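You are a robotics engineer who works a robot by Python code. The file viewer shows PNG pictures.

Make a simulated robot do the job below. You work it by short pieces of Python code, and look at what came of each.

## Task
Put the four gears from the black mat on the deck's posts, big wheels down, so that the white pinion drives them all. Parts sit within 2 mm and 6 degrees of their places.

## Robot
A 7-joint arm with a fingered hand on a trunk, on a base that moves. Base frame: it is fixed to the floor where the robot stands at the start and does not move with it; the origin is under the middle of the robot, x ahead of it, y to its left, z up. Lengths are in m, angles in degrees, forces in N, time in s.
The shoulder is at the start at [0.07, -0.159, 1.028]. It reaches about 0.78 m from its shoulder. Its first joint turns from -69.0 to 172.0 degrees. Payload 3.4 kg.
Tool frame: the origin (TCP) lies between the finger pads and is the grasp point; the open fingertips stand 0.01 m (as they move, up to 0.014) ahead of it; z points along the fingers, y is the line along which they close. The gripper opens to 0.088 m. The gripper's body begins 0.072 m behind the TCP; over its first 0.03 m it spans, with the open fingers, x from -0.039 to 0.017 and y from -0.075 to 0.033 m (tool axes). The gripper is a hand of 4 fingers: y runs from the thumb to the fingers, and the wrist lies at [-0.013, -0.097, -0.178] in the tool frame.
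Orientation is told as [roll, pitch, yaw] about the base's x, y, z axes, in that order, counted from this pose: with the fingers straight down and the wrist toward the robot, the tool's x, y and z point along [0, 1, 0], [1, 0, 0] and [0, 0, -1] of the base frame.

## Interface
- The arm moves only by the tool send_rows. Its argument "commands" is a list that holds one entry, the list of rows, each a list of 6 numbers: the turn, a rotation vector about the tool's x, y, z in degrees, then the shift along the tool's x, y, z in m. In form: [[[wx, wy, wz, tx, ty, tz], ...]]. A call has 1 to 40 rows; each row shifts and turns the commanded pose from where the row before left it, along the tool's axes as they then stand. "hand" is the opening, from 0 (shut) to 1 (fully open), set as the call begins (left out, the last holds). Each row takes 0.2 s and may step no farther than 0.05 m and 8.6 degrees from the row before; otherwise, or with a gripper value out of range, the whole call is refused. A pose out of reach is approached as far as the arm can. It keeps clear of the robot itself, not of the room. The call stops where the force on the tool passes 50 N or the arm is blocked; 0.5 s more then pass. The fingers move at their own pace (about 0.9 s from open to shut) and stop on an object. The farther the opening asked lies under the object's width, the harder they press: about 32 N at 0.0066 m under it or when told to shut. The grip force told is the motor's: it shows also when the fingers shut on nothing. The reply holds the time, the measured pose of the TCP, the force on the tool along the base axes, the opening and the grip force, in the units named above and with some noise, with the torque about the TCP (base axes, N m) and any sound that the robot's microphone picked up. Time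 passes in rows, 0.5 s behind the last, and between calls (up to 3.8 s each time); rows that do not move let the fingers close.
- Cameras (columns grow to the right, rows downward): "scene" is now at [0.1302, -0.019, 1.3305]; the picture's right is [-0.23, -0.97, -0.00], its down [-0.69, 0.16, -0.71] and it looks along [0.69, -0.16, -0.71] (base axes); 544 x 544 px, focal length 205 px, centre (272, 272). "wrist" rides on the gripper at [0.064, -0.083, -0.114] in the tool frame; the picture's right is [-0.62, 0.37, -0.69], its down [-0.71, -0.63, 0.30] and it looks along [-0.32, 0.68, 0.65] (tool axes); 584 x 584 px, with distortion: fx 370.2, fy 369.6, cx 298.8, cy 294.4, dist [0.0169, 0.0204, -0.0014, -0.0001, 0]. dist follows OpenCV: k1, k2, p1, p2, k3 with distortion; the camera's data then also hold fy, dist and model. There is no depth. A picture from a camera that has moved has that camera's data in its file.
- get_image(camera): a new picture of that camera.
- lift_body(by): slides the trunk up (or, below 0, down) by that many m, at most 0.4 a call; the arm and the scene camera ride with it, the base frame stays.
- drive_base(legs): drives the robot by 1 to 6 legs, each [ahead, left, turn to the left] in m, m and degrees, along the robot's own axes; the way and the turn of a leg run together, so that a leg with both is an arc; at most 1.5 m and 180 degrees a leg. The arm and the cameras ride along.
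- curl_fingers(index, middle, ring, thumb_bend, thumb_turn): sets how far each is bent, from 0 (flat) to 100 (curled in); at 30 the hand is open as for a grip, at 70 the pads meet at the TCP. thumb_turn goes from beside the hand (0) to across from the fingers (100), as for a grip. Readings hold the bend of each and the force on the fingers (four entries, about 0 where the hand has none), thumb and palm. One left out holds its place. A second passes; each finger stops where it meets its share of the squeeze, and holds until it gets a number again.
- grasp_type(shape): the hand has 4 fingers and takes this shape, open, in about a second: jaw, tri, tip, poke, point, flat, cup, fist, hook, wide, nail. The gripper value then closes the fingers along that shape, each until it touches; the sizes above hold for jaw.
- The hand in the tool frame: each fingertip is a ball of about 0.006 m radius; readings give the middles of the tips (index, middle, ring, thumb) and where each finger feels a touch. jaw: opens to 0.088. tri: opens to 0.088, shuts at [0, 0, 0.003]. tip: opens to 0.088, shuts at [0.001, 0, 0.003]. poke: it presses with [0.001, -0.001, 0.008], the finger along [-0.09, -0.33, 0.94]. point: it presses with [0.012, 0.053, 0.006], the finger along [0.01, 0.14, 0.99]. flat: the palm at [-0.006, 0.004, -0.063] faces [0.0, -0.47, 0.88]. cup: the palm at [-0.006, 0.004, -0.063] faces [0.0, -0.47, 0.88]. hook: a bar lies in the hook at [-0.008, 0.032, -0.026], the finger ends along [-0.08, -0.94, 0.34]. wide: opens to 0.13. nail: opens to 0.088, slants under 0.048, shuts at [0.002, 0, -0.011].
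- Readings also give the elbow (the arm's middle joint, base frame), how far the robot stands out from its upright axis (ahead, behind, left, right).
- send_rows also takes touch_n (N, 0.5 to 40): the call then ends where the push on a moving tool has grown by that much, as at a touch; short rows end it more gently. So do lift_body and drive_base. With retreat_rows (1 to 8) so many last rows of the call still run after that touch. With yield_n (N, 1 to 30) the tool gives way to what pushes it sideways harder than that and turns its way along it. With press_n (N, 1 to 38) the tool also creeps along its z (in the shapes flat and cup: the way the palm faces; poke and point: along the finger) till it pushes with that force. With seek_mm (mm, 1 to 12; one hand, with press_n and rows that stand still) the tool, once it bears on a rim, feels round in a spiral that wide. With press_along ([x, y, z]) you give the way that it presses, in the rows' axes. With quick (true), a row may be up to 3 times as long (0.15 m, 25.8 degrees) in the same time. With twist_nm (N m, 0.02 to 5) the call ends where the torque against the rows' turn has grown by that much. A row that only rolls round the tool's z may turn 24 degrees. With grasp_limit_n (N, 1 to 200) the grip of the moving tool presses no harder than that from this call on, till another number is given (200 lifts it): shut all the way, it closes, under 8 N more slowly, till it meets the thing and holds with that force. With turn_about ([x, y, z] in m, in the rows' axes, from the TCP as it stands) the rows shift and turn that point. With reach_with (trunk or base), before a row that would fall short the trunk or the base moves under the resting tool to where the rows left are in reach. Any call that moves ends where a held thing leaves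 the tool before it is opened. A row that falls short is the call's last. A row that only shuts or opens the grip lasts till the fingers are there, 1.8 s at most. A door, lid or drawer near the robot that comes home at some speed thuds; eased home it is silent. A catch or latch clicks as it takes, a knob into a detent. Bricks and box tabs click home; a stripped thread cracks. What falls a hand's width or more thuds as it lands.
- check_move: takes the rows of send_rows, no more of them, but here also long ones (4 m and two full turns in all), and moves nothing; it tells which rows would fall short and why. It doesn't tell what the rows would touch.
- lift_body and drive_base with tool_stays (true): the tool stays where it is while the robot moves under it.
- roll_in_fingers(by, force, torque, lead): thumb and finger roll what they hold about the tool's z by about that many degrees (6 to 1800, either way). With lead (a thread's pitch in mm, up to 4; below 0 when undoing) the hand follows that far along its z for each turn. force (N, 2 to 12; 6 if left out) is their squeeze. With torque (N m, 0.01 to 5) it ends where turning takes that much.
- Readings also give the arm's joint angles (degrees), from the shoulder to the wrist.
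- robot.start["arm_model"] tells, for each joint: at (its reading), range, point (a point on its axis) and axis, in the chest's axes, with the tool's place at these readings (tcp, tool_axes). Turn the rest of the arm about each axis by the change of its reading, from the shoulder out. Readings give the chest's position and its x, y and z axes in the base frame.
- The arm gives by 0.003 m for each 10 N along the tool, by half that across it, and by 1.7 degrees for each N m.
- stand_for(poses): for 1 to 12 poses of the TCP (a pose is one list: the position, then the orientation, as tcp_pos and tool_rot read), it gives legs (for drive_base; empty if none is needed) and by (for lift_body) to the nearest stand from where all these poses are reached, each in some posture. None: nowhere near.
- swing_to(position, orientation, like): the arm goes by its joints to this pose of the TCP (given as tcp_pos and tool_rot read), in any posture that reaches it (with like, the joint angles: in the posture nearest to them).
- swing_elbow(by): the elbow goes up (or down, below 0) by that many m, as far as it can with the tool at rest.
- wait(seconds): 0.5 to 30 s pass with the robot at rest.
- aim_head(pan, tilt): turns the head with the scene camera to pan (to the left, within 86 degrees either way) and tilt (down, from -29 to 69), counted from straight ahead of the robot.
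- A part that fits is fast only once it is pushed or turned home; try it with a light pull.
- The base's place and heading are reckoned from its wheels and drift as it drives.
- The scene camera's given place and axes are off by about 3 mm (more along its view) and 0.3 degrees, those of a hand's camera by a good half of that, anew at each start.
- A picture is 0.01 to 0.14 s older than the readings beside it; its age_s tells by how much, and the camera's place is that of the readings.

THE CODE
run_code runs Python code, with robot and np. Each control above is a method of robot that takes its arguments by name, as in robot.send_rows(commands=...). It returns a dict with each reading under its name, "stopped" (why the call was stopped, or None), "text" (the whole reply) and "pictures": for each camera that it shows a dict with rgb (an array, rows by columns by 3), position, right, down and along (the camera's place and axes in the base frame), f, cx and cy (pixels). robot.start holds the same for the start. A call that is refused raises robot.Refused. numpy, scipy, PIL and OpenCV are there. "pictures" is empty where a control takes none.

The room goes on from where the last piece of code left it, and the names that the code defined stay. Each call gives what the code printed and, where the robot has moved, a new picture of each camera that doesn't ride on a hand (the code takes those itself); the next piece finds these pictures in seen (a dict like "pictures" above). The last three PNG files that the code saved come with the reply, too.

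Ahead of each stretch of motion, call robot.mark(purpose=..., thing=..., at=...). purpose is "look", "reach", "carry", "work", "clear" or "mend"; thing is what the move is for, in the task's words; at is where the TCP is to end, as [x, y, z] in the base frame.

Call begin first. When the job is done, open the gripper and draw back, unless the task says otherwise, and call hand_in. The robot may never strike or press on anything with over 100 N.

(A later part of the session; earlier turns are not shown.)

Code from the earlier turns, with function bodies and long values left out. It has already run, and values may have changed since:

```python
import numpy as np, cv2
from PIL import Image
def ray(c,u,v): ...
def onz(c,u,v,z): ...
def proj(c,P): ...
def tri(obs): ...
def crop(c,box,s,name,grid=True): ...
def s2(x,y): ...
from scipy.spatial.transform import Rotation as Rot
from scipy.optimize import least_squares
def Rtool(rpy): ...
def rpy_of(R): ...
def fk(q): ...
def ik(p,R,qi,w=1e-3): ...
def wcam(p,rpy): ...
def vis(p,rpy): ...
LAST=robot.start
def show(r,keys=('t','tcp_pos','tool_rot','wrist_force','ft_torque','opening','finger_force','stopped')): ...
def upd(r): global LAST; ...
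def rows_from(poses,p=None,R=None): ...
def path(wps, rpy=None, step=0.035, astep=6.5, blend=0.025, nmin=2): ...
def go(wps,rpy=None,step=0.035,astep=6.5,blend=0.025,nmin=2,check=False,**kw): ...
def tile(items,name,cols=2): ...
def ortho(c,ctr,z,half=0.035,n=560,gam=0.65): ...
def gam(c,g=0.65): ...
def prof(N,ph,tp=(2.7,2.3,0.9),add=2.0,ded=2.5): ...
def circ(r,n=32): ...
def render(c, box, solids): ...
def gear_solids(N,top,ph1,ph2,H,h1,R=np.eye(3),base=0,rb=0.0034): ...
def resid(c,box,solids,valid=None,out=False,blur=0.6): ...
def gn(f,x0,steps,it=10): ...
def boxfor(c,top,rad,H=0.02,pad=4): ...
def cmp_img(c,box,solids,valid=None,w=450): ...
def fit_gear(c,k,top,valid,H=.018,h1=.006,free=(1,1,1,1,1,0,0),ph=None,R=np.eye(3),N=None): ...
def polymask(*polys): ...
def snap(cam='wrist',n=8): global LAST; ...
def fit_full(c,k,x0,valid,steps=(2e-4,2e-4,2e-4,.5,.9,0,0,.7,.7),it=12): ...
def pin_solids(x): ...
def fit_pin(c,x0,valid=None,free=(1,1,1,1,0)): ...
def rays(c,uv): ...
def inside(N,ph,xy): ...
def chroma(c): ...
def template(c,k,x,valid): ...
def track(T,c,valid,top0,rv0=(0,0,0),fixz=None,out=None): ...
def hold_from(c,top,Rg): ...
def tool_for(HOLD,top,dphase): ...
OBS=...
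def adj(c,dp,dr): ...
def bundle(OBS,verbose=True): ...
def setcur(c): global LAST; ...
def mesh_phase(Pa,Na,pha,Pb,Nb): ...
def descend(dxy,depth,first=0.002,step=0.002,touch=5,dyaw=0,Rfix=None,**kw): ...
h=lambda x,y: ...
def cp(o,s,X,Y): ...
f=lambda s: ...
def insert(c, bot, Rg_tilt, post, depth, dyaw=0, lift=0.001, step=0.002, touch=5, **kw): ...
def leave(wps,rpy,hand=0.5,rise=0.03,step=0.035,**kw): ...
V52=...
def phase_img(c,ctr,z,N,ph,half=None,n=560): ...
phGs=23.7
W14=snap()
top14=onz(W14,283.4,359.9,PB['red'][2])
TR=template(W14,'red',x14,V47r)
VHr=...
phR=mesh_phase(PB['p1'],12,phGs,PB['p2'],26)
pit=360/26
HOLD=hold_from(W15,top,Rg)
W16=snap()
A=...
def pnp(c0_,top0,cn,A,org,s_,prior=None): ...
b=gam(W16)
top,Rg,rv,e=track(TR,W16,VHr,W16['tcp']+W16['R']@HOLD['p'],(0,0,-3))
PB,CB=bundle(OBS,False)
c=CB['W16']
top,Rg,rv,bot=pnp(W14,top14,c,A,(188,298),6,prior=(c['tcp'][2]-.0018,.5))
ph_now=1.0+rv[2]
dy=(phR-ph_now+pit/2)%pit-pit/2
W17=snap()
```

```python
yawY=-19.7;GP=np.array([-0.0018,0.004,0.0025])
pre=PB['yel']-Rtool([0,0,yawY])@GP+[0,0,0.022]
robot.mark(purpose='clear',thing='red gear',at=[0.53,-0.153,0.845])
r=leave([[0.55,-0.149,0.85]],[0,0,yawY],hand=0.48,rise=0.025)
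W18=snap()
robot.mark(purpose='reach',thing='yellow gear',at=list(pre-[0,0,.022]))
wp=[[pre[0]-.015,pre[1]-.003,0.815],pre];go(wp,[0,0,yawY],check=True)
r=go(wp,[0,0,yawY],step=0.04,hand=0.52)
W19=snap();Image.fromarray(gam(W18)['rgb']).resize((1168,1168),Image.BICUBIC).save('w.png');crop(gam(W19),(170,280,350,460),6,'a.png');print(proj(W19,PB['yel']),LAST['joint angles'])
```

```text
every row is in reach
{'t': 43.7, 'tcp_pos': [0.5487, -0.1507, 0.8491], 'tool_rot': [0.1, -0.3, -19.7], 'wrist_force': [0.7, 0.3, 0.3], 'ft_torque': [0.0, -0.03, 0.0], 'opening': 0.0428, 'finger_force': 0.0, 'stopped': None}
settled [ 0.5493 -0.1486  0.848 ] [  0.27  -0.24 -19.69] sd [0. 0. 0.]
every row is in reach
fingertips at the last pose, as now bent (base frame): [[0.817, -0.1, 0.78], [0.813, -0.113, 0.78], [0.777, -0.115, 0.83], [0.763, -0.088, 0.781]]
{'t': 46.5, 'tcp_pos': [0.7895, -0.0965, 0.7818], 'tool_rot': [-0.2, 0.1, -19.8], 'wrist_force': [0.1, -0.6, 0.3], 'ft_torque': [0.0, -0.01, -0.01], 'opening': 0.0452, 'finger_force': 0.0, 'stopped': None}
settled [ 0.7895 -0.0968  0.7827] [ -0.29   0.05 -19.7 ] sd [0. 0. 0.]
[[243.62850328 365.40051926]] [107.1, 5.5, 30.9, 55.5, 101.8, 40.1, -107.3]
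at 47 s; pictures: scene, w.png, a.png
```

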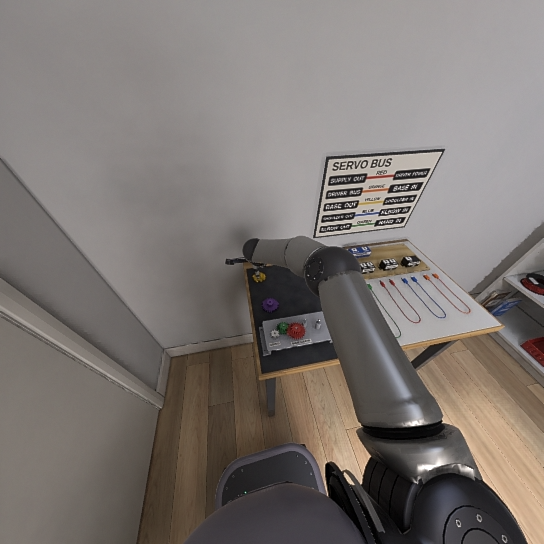

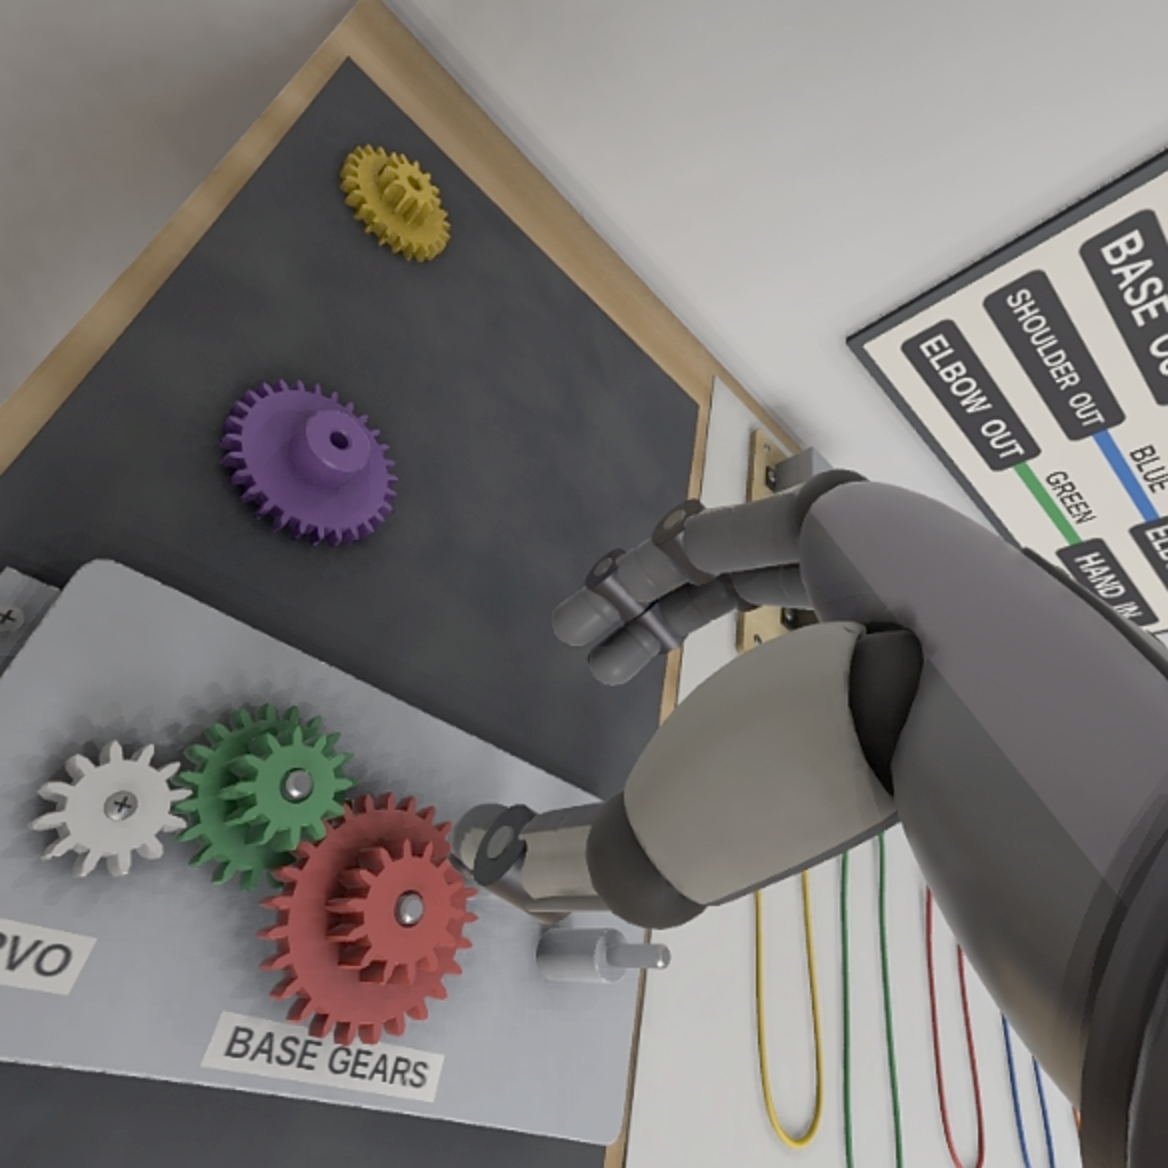

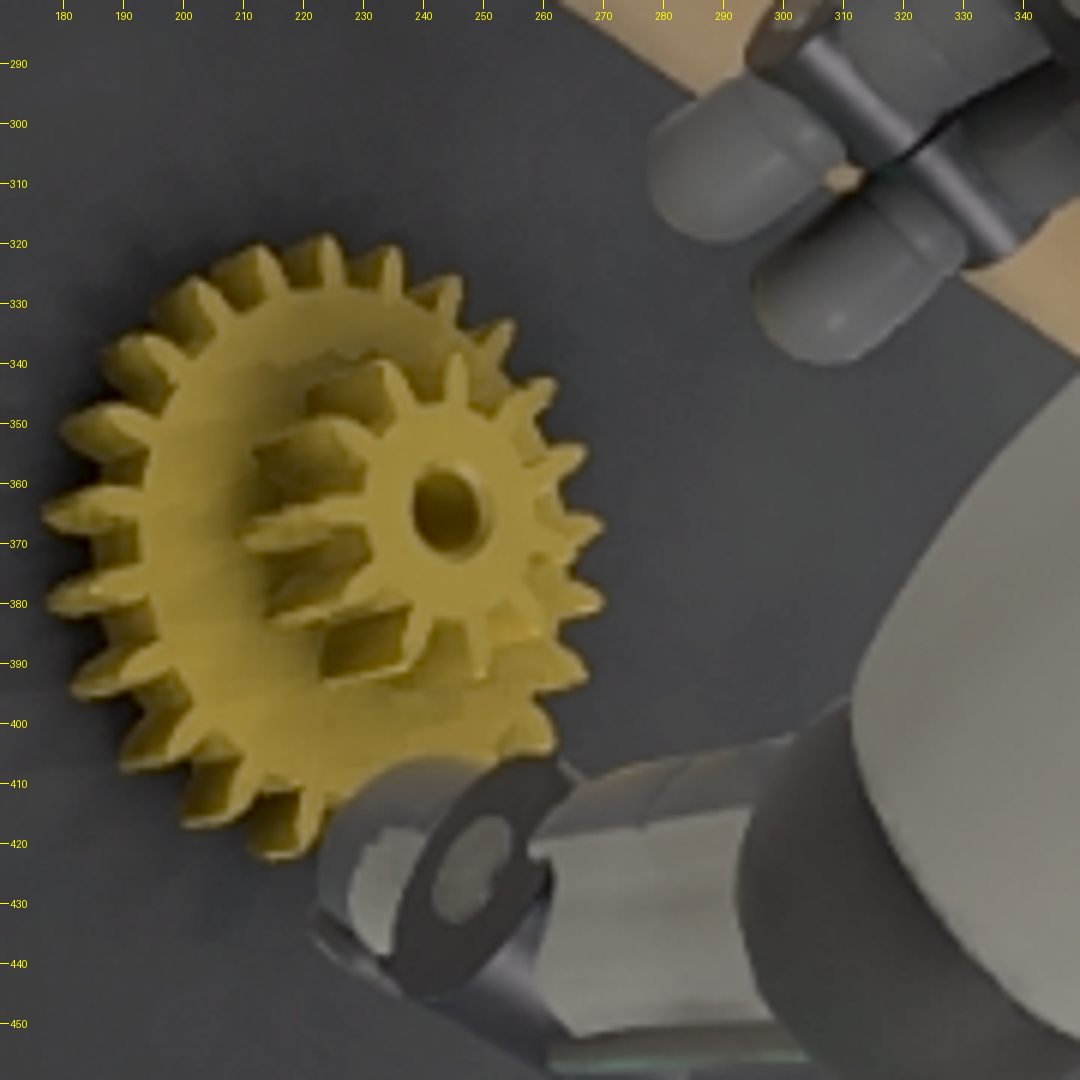

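```python
OBS['W19']=(W19,dict(yel=(244.6,364.4)))
OBS['W18']=(W18,dict(pin=h(120.5,805),p1=h(300.5,782.5),p2=h(413.5,907),p4=h(665,956.5),s4=h(611,955),pur=h(340.5,439),yel=h(415.5,185)))
PB,CB=bundle(OBS);c=CB['W19']
x,e,im=fit_gear(c,'yel',PB['yel'],V52,H=.019,h1=.007);print(x.round(4).tolist(),e);xy_=x
tile([phase_img(c,PB['yel'],PB['yel'][2],11,x[4]),phase_img(c,PB['yel'],PB['yel'][2]-.012,23,x[3]),phase_img(CB['W18'],PB['p2'],PB['p2'][2]-.001,14,17.2)],'b.png',3)
setcur(c);tgt=PB['yel']-Rtool([0,0,yawY])@GP;print(tgt,c['tcp'])
r=go([tgt+[0,0,.01],tgt],[0,0,yawY],step=0.008,hand=0.40)
W20=snap();crop(gam(W20),(190,290,350,450),6,'a.png');print(proj(W20,PB['yel']),LAST['fingertips'])
```

```text
cost 28.306172870375818 step,len [ 7.91 20.15] base [-0.65  0.33  0.01] c 0.25 he [0.05 0.08 0.02]
s1 [ 0.5376 -0.1247  0.7709]
p1 [ 0.5376 -0.1247  0.7911]
s2 [ 0.517  -0.1569  0.7788]
p2 [ 0.517  -0.1569  0.799 ]
s3 [ 0.5343 -0.1898  0.7867]
p3 [ 0.5343 -0.1898  0.8069]
s4 [ 0.5195 -0.2262  0.7946]
p4 [ 0.5195 -0.2262  0.8148]
pin [ 0.5253 -0.0952  0.7784]
pur [ 0.6524 -0.1092  0.7616]
yel [ 0.793  -0.0967  0.7582]
red [ 0.6247 -0.2748  0.7582]
grn [ 0.7617 -0.2185  0.7582]
[np.float64(32.0), np.float64(38.2), np.float64(37.2), np.float64(39.3)]
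W0 [ 0.05 -0.58  0.48 -0.12 -0.02  0.06]
W1 [-0.07  0.61  0.28  0.04  0.02 -0.05]
W2 [-0.07  0.78  0.27  0.01 -0.01 -0.12]
W3 [ 0.04 -0.6  -0.11 -0.03  0.   -0.02]
W7 [-0.24 -0.34 -0.65  0.02  0.07 -0.13]
W8 [ 1.06 -0.08  0.11 -0.   -0.02  0.08]
W9 [ 0.53  0.51 -0.61  0.05 -0.01  0.07]
W11 [ 0.58  0.55  0.8  -0.01 -0.03  0.05]
W12 [-0.51  0.6  -0.82  0.05 -0.07  0.05]
W13 [ 0.32 -0.19  0.28 -0.02 -0.02  0.01]
W16 [-0.73 -0.56 -0.81 -0.02  0.02 -0.06]
W19 [-0.31  0.22 -0.28  0.02  0.02 -0.01]
W18 [-0.34 -1.05  1.02 -0.03 -0.04  0.03]
[0.7933, -0.0972, 0.7581, 10.2013, 12.0408, 0.019, 0.007] 107.49383828648625
[ 0.78987698 -0.09368764  0.76066909] [ 0.7892657  -0.09666228  0.78257582]
{'t': 47.8, 'tcp_pos': [0.7906, -0.0939, 0.761], 'tool_rot': [-0.2, 0.1, -19.8], 'wrist_force': [0.5, -0.1, 0.3], 'ft_torque': [-0.01, -0.01, -0.02], 'opening': 0.0361, 'finger_force': 0.1, 'stopped': None}
settled [ 0.7906 -0.0927  0.7609] [ -0.21   0.04 -19.75] sd [0. 0. 0.]
[[281.76986051 361.51806671]] [[0.0066, 0.0237, 0.0025], [-0.007, 0.0236, 0.0025], [-0.021, -0.006, -0.047], [0.0007, -0.024, 0.0021]]
at 48 s; pictures: scene, b.png, a.png
```

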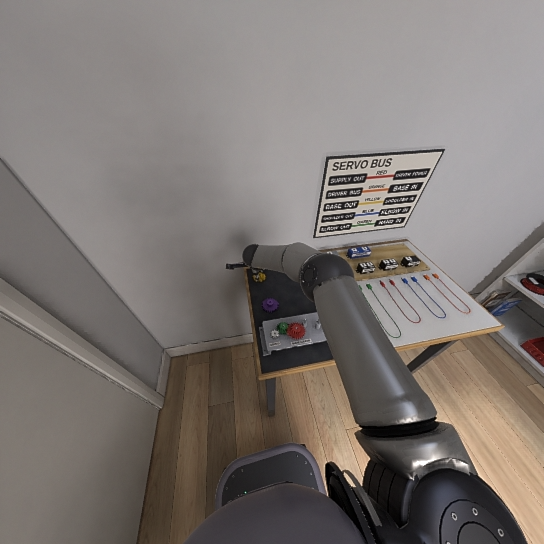

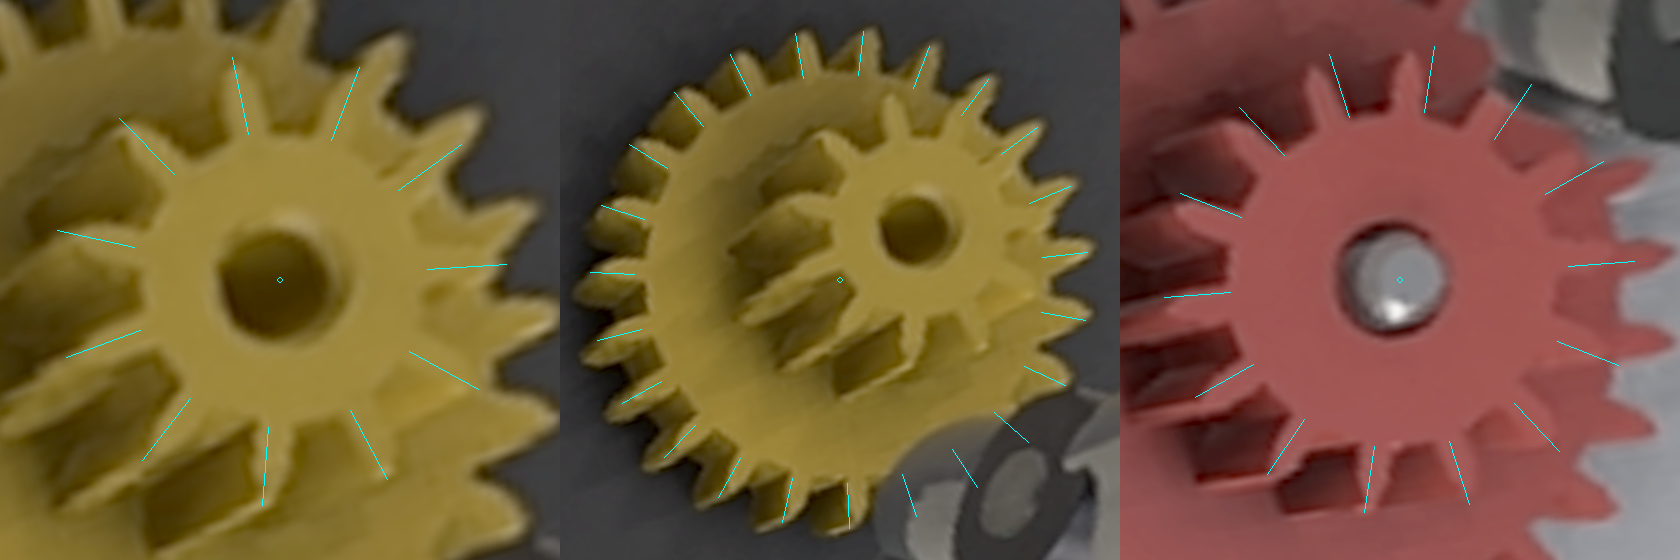

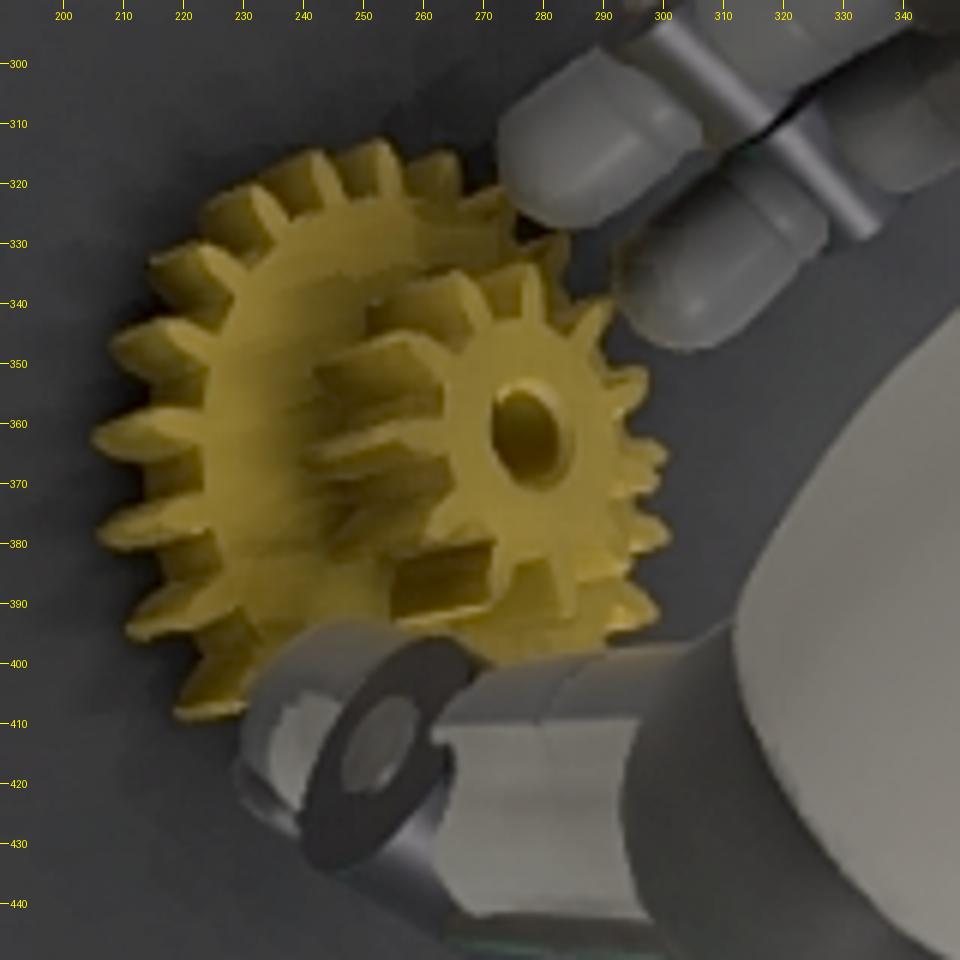

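```python
phRs=20.4
r=upd(robot.send_rows(commands=[[[0]*6]*7],hand=0));show(r,('t','tcp_pos','wrist_force','opening','finger_force','finger forces','fingertips','touch','stopped'))
W21=snap();tile([(gam(W20),(188,298,318,428),6),(gam(W21),(188,298,318,428),6)],'a.png')
```

```text
{'t': 50.1, 'tcp_pos': [0.7905, -0.0941, 0.7611], 'wrist_force': [0.2, 0.2, 0.6], 'opening': 0.0162, 'finger_force': 14.9, 'finger forces': [5.6, 10.7, 0.0, 0.0, 14.7, 0.0], 'fingertips': [[0.0075, 0.0112, 0.0021], [-0.0083, 0.0121, 0.0024], [-0.0216, -0.0057, -0.0537], [0.0009, -0.0152, 0.0021]], 'touch': [[0.0049, 0.0103, 0.0026], [-0.0073, 0.0093, 0.0026], None, [0.0003, -0.0126, 0.0017]], 'stopped': None}
settled [ 0.7905 -0.0929  0.761 ] [-2.200e-01  1.000e-02 -1.977e+01] sd [0. 0. 0.]
at 50 s; pictures: scene, a.png
```

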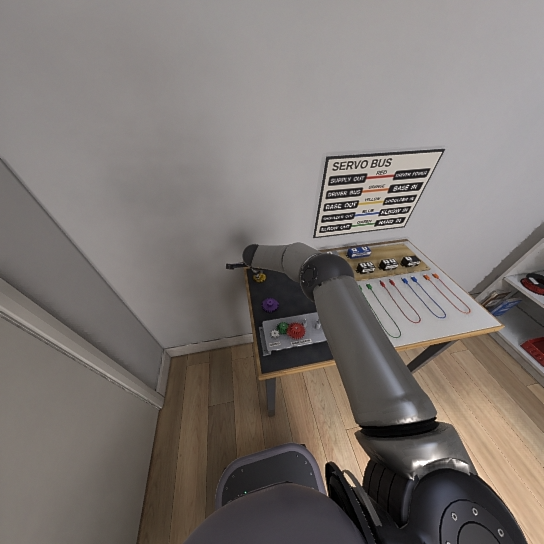

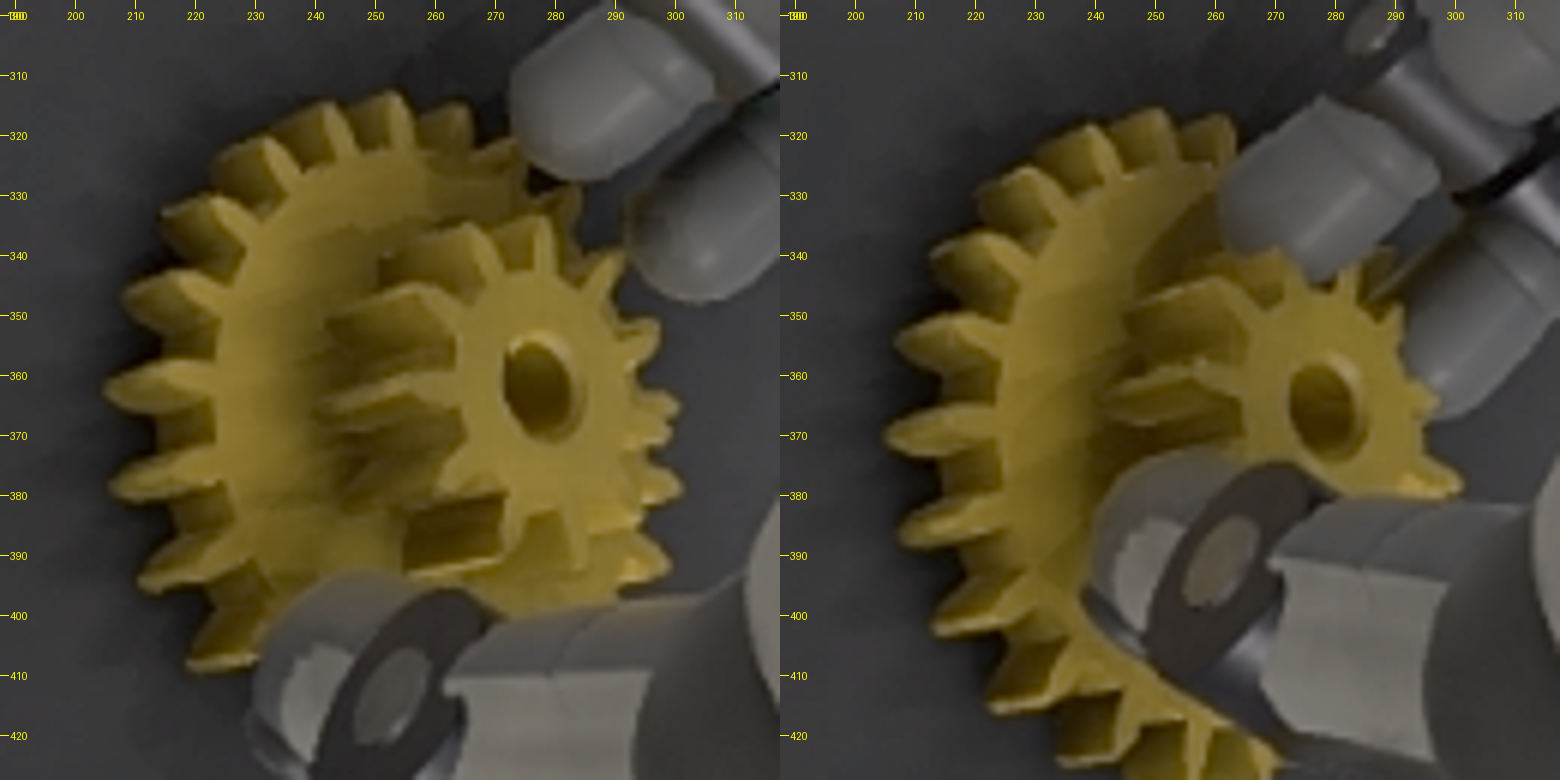

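```python
top20=onz(W20,*cp((188,298),6,543,385),PB['yel'][2]);print(top20)
def pnp2(c0_,top0,cn,A,org,s_,prior=None,H=.019):
    P3=np.array([onz(c0_,*cp(org,s_,*a),top0[2]-z/1000)-top0 for a,b,z in A]);uv=np.array([cp(org,s_,*b) for a,b,z in A]);big=np.array([z>5 for a,b,z in A])
    def f(s):
        Q=np.where(big[:,None],P3@Rot.from_euler('z',s[5],degrees=True).as_matrix().T,P3@Rot.from_euler('z',s[6],degrees=True).as_matrix().T)
        e=(proj(cn,Q@Rot.from_rotvec(np.radians([s[3],s[4],0])).as_matrix().T+s[:3]/1000)-uv).ravel()/.45
        return np.r_[e,s[6]*1e-3] if prior is None else np.r_[e,s[6]*1e-3,(s[2]-prior[0]*1000)/prior[1]]
    s=least_squares(f,np.r_[cn['tcp']*1000,0,0,0,0],loss='soft_l1');Rm=Rot.from_rotvec(np.radians([s.x[3],s.x[4],0])).as_matrix()@Rot.from_euler('z',s.x[5],degrees=True).as_matrix()
    top=s.x[:3]/1000;bot=top+Rm@[0,0,-H]
    print(s.x.round(1).tolist(),'rms',(np.std(s.fun)*.45).round(2),'bottom',(bot*1000).round(1),'tool',(hold_from(cn,top,Rm)['p']*1000).round(1));return top,Rm,s.x[3:],bot
A=[((543,385),(548,405),0),((410,383),(411,366),.5),((418,284),(440,278),.5),((103,392),(104,436),19),((108,489),(117,534),19),((137,583),(152,629),19),((186,667),(207,709),19),((121,297),(113,343),19),((267,137),(250,168),12.5),((328,101),(311,125),12.5),((397,90),(380,108),12.5),((213,197),(200,232),12.5),((463,103),(448,115),12.5)]
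pnp2(W20,top20,W21,A,(188,298),6)
top,Rg,rv,bot=pnp2(W20,top20,W21,A,(188,298),6,prior=(top20[2]+.0002,.3))
pitY=360/23;phY=mesh_phase(PB['p2'],14,phRs,PB['p3'],23);dph=(phY-9.6+pitY/2)%pitY-pitY/2
HOLD=hold_from(W21,top,Rg)
for k in (0,1,2): print(dph+k*pitY,tool_for(HOLD,PB['p3']+[0,0,.019+.009],dph+k*pitY))
tile([phase_img(W20,top20,top20[2]-.012,23,9.6),phase_img(W21,top,top[2]-.012,23,9.6+rv[2])],'a.png')
```

```text
[ 0.79220317 -0.09470005  0.75816909]
[790.7, -95.0, 758.9, -0.7, 0.6, 3.9, -12.3] rms 0.28 bottom [790.5 -95.3 739.9] tool [-1.9  0.9  2.1]
[790.8, -95.3, 758.5, -0.4, 0.3, 4.1, -12.6] rms 0.28 bottom [790.7 -95.5 739.5] tool [-2.2  1.1  2.6]
3.09384852265575 (array([ 0.5340169 , -0.18737903,  0.83743366]), array([  0.31011621,  -0.15064955, -20.78405217]))
18.746022435699228 (array([ 0.53337572, -0.18755356,  0.83743366]), array([ 0.31011621, -0.15064955, -5.13187826]))
34.39819634874271 (array([ 0.53280542, -0.18789461,  0.83743366]), array([ 0.31011621, -0.15064955, 10.52029565]))
at 50 s; pictures: a.png
```

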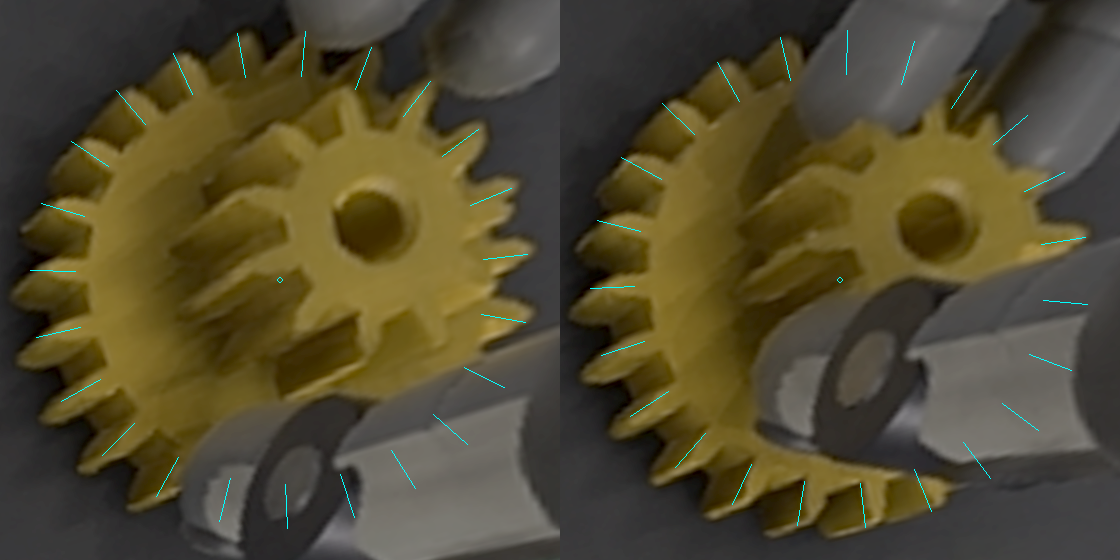

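```python
dphY=dph+pitY
p_,rpy_=tool_for(HOLD,PB['p3']+[0,0,.019+.009],dphY);p_=p_+[0.0008,0.0008,0]
c0=np.array(LAST['tcp_pos']);wp=[c0+[0,0,0.05],[p_[0]+.03,p_[1]+.01,0.862],[p_[0],p_[1],0.852],p_]
go(wp,rpy_,check=True)
robot.mark(purpose='carry',thing='yellow gear',at=list(p_-[0,0,.029]))
r=go(wp,rpy_,step=0.032);show(r,('finger forces','fingertips','touch','joint angles'))
W22=snap();tile([(gam(W20),(188,298,318,428),6),(gam(W22),(188,298,318,428),6)],'a.png');Image.fromarray(gam(W22)['rgb']).resize((1168,1168),Image.BICUBIC).save('w.png')
def lm_tile(c,keys,name='b.png',hw=20):
    its=[]
    for k in keys:
        u,v=proj(c,PB[k])[0];print(k,round(u,1),round(v,1));u=int(np.clip(u,hw,584-hw));v=int(np.clip(v,hw,584-hw));its.append((gam(c),(u-hw,v-hw,u+hw,v+hw),10))
    tile(its,name,3)
lm_tile(W22,['pin','p1','p2','pur','p4','s3'])
```

```text
every row is in reach
fingertips at the last pose, as now bent (base frame): [[0.545, -0.181, 0.835], [0.545, -0.197, 0.834], [0.525, -0.209, 0.891], [0.519, -0.186, 0.835]]
{'t': 54.4, 'tcp_pos': [0.5318, -0.1875, 0.8373], 'tool_rot': [0.5, -0.4, -5.2], 'wrist_force': [-0.3, -0.1, -0.6], 'ft_torque': [0.0, 0.04, 0.0], 'opening': 0.0162, 'finger_force': 14.6, 'stopped': None}
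{'finger forces': [5.4, 11.6, 0.0, 0.0, 15.1, 0.0], 'fingertips': [[0.0071, 0.0115, 0.0018], [-0.0083, 0.0121, 0.0024], [-0.0209, -0.0036, -0.0546], [-0.0003, -0.0144, 0.0025]], 'touch': [[0.0049, 0.0092, 0.0023], [-0.0076, 0.0096, 0.0029], None, [-0.0003, -0.0124, 0.0016]], 'joint angles': [158.5, 37.5, 5.8, 136.6, 52.9, 33.3, -74.7]}
settled [ 0.5319 -0.1868  0.8371] [ 0.59 -0.38 -5.06] sd [0. 0. 0.]
pin 23.2 272.5
p1 117.4 290.0
p2 158.6 367.4
pur 188.5 173.5
p4 295.0 442.3
s3 218.9 381.4
at 54 s; pictures: scene, a.png, w.png, b.png
```

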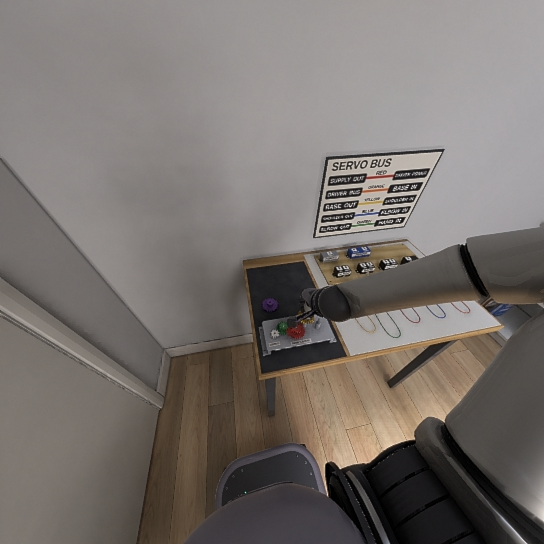

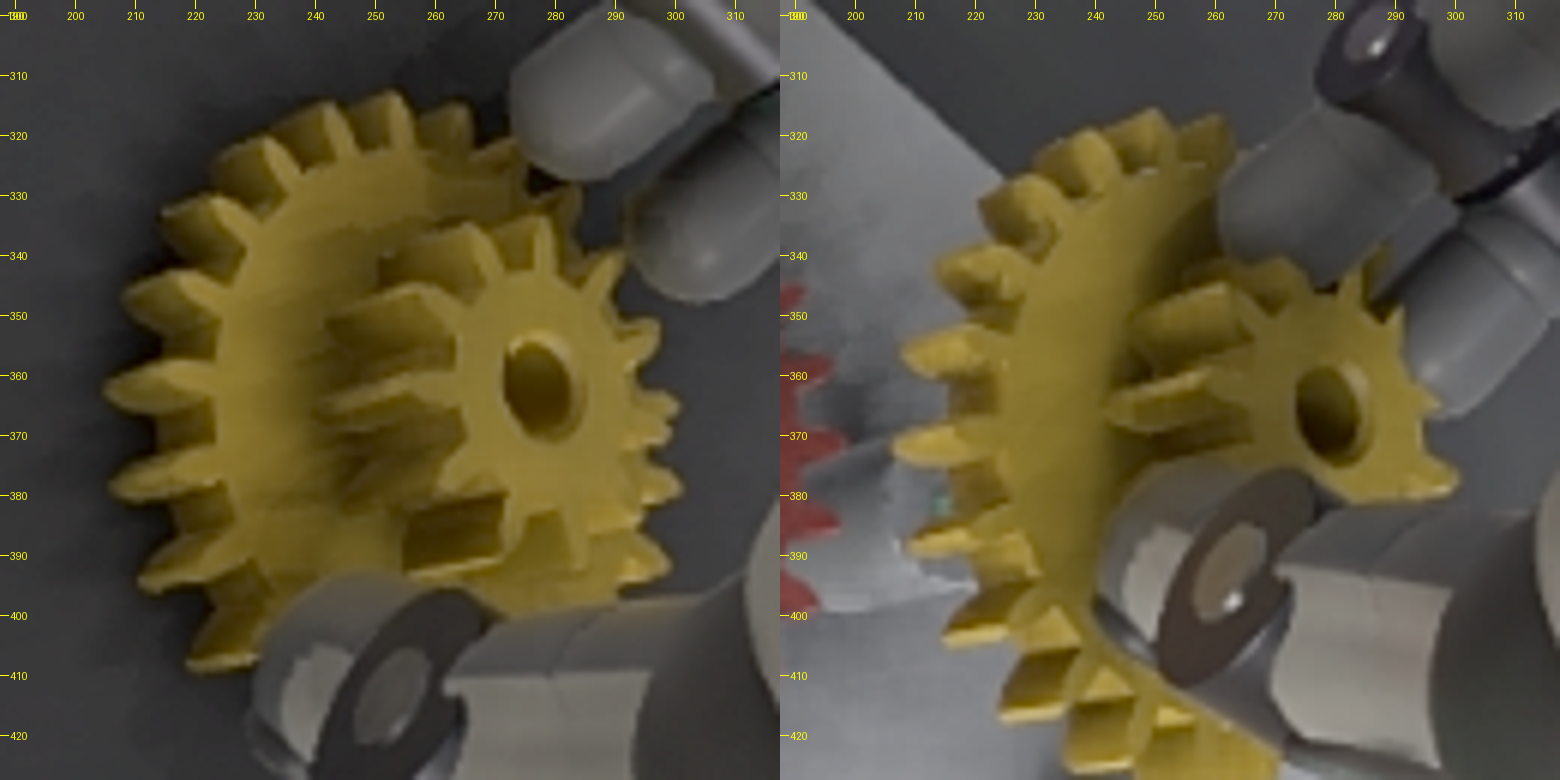

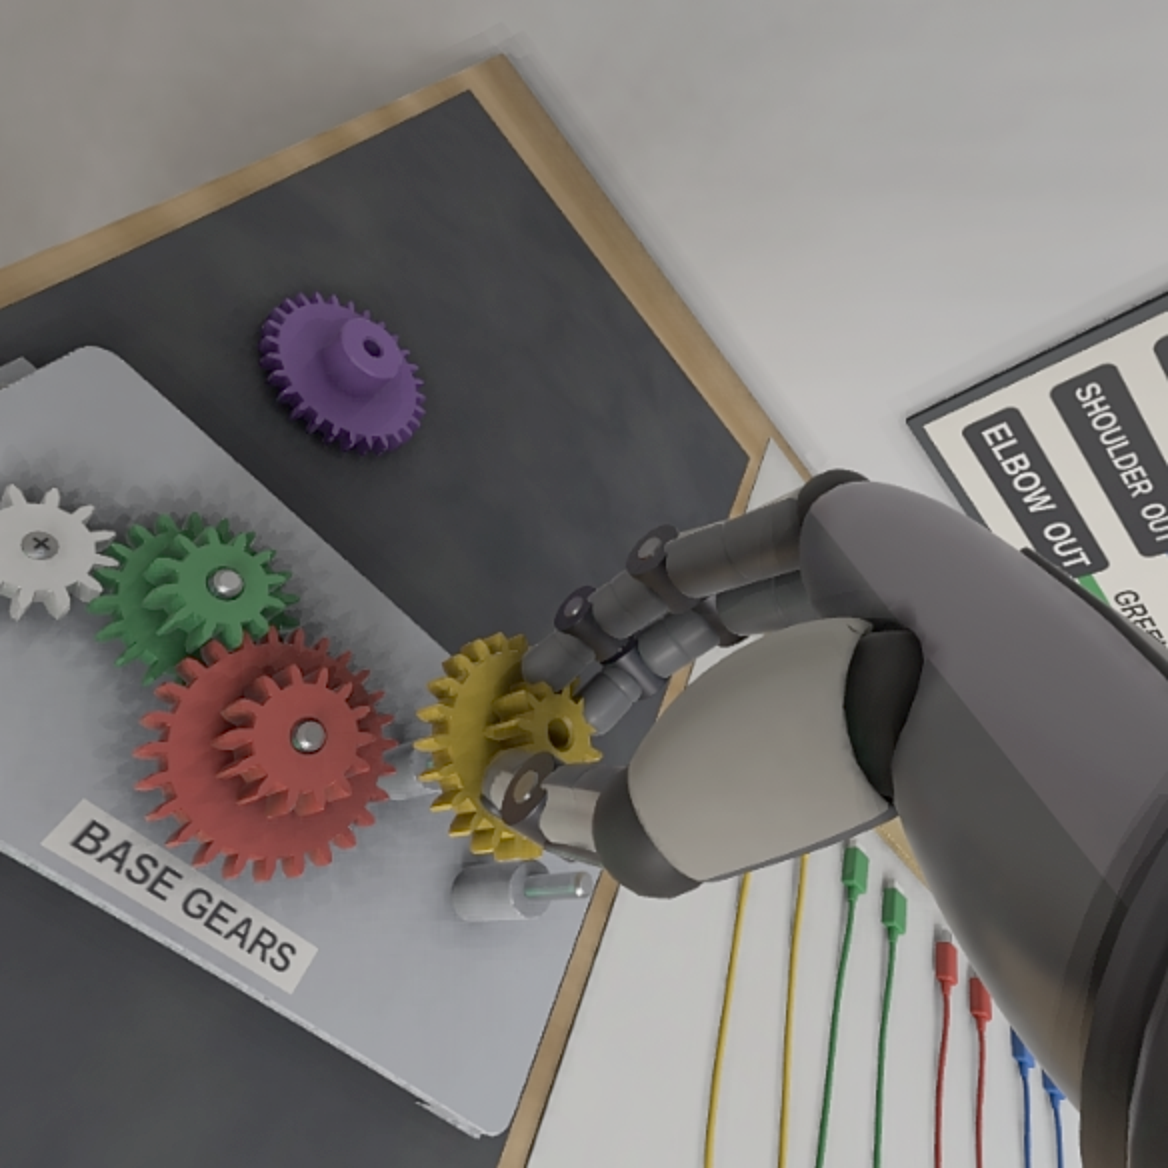

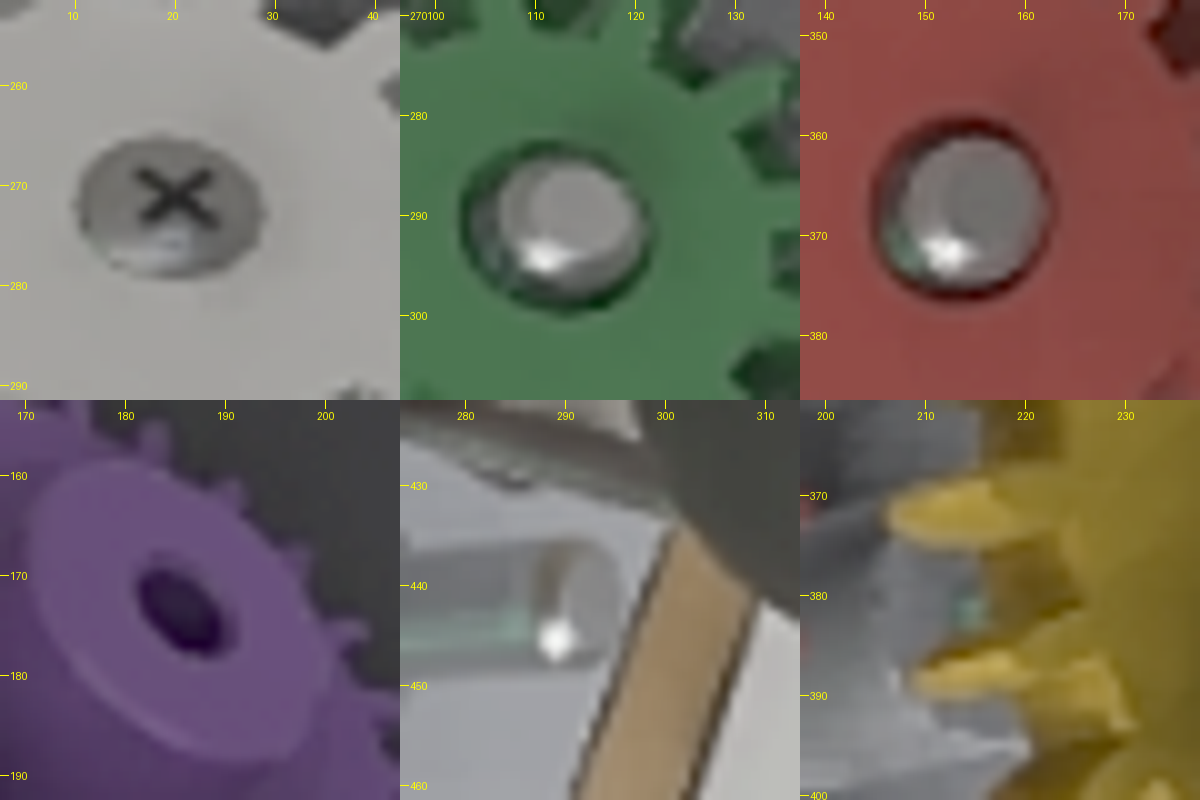

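```python
def localize(c,obs):
    f=lambda s:np.r_[np.concatenate([(proj(adj(c,s[:3]/1000,s[3:]),PB[k])[0]-uv)/.4 for k,uv in obs.items()]),s[:3]/1.5,s[3:]/.15]
    s=least_squares(f,np.zeros(6));print('loc',s.x.round(2),'res px',(s.fun[:-6]*.4).round(1));return adj(c,s.x[:3]/1000,s.x[3:])
c=localize(W22,dict(pin=(19.5,272.2),p1=(114.2,289.2),p2=(155.6,366.4),pur=(186.0,173.3),p4=(292.8,441.8)))
A=[((543,385),(554,413),0),((410,383),(418,372),.5),((418,284),(447,285),.5),((103,392),(111,448),19),((108,489),(126,545),19),((137,583),(161,640),19),((186,667),(217,717),19),((121,297),(120,355),19),((267,137),(251,174),12.5),((328,101),(311,129),12.5),((397,90),(378,108),12.5),((213,197),(205,243),12.5),((463,103),(445,115),12.5)]
pnp2(W20,top20,c,A,(188,298),6)
top,Rg,rv,bot=pnp2(W20,top20,c,A,(188,298),6,prior=(c['tcp'][2]-.0026,.5));print('post',PB['p3'],'offset',((PB['p3']-bot)*1000).round(1))
ph_now=9.6+rv[2];dy=(phY-ph_now+pitY/2)%pitY-pitY/2;print(dy)
tile([phase_img(c,top,top[2]-.012,23,ph_now),phase_img(c,PB['p2'],PB['p2'][2]-.001,14,phRs)],'a.png')
```

```text
loc [ 0.02 -1.15  0.41  0.06 -0.13 -0.05] res px [ 0.  -0.3  0.1  0.1 -0.   0.4  0.2 -0.2 -0.1 -0.2]
[533.0, -190.7, 835.2, 1.5, -0.5, 20.6, 2.7] rms 0.32 bottom [ 533.1 -190.2  816.2] tool [-2.8  1.1  2.4]
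[533.0, -190.8, 835.1, 1.6, -0.6, 20.6, 2.6] rms 0.31 bottom [ 533.2 -190.2  816.1] tool [-2.8  1.2  2.5]
post [ 0.53433121 -0.18979874  0.80687206] offset [ 1.1  0.4 -9.2]
-1.8979909564219701
at 54 s; pictures: a.png
```

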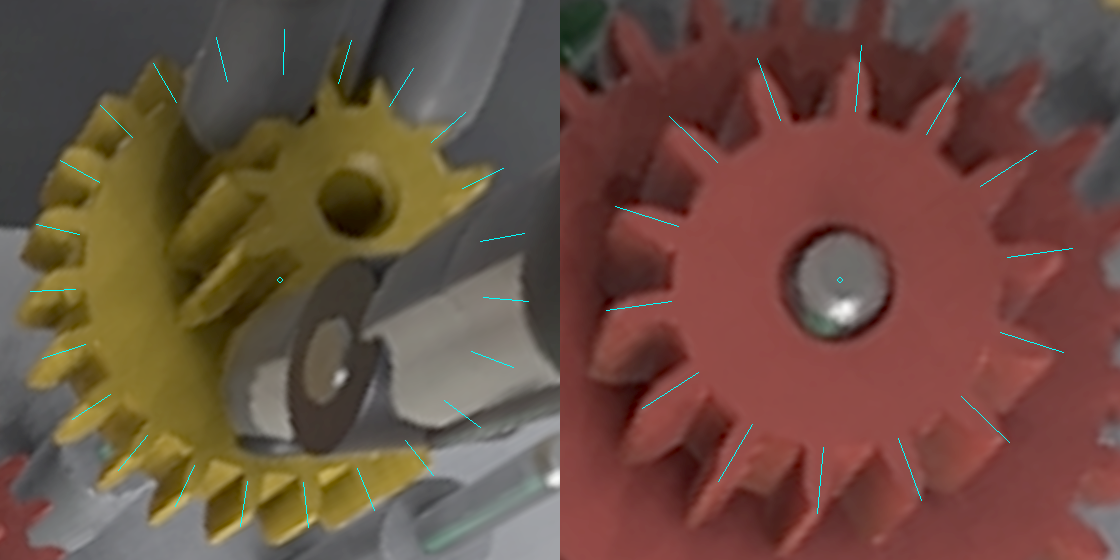

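```python
r=insert(c,bot,(1.1,-0.4),PB['p3'],0.0313,dyaw=-1.8,lift=-0.003)
W23=snap();crop(gam(W23),(130,280,350,470),6,'a.png')
```

```text
{'t': 56.6, 'tcp_pos': [0.5359, -0.1859, 0.8276], 'tool_rot': [-0.9, 0.0, -6.8], 'wrist_force': [-0.7, -0.4, 2.4], 'ft_torque': [-0.01, 0.03, -0.01], 'opening': 0.0163, 'finger_force': 15.0, 'stopped': "stopped in row 8: the force on the tool changed by as much as was asked; the commanded pose now lies on the row's line, as far along as the tool got"}
{'finger forces': [8.1, 15.1, 0.0, 0.1, 18.0, 0.0], 'touch': [[0.0039, 0.0103, 0.0035], [-0.0067, 0.0112, 0.0037], None, [-0.0012, -0.012, 0.002]]}
[]
settled [ 0.5368 -0.1869  0.8293] [-0.82 -0.13 -6.65] sd [0. 0. 0.]
at 57 s; pictures: scene, a.png
```

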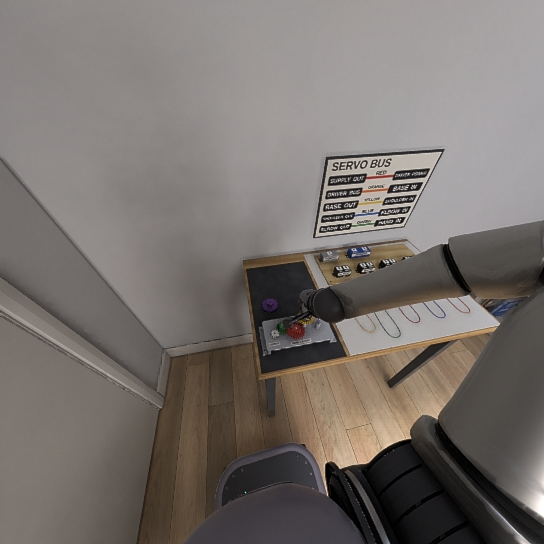

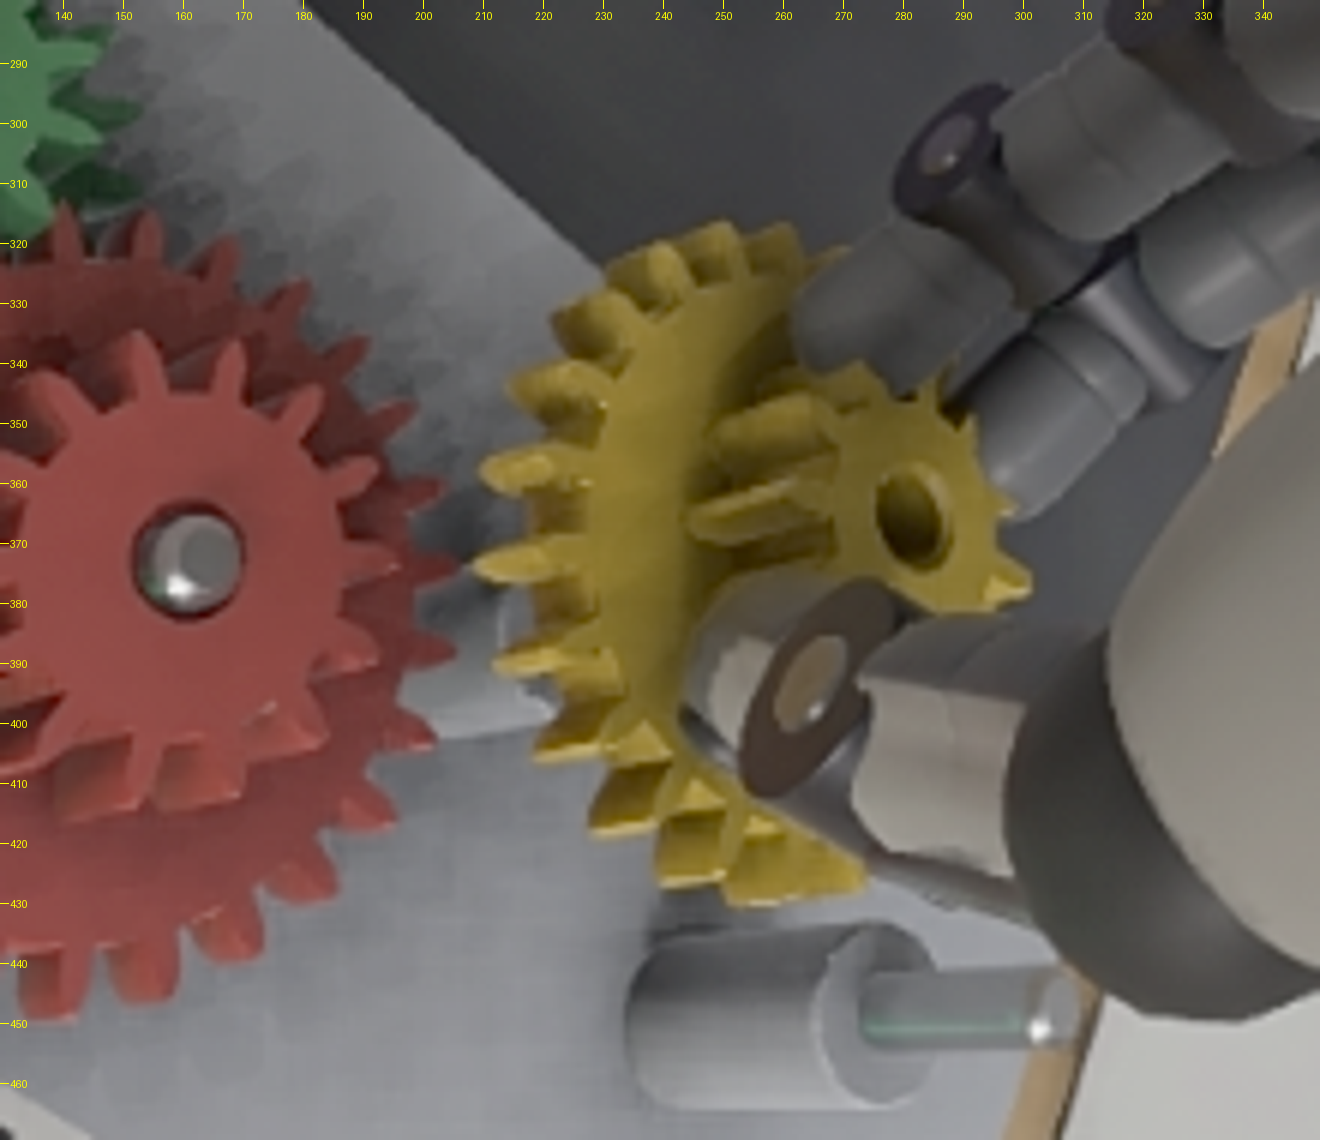

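```python
tile([(gam(W20),(188,298,318,428),6),(gam(W23),(188,298,318,428),6)],'a.png')
lm_tile(W23,['pin','p1','p2','pur','p4','s4'])
print(robot.check_move(commands=[[[0]*6]])['text'],LAST['fingertips'],LAST['joint angles'])
```

```text
pin 11.0 273.8
p1 114.1 291.7
p2 159.7 374.6
pur 185.5 163.8
p4 302.7 449.3
s4 273.1 450.4
every row is in reach
fingertips at the last pose, as now bent (base frame): [[0.547, -0.182, 0.826], [0.547, -0.197, 0.825], [0.529, -0.207, 0.883], [0.52, -0.187, 0.826]] [[0.0071, 0.0115, 0.0018], [-0.0084, 0.0132, 0.0032], [-0.0209, -0.0036, -0.0546], [-0.0012, -0.0147, 0.001]] [154.7, 36.3, 8.0, 135.6, 51.9, 35.9, -71.8]
at 57 s; pictures: scene, a.png, b.png
```

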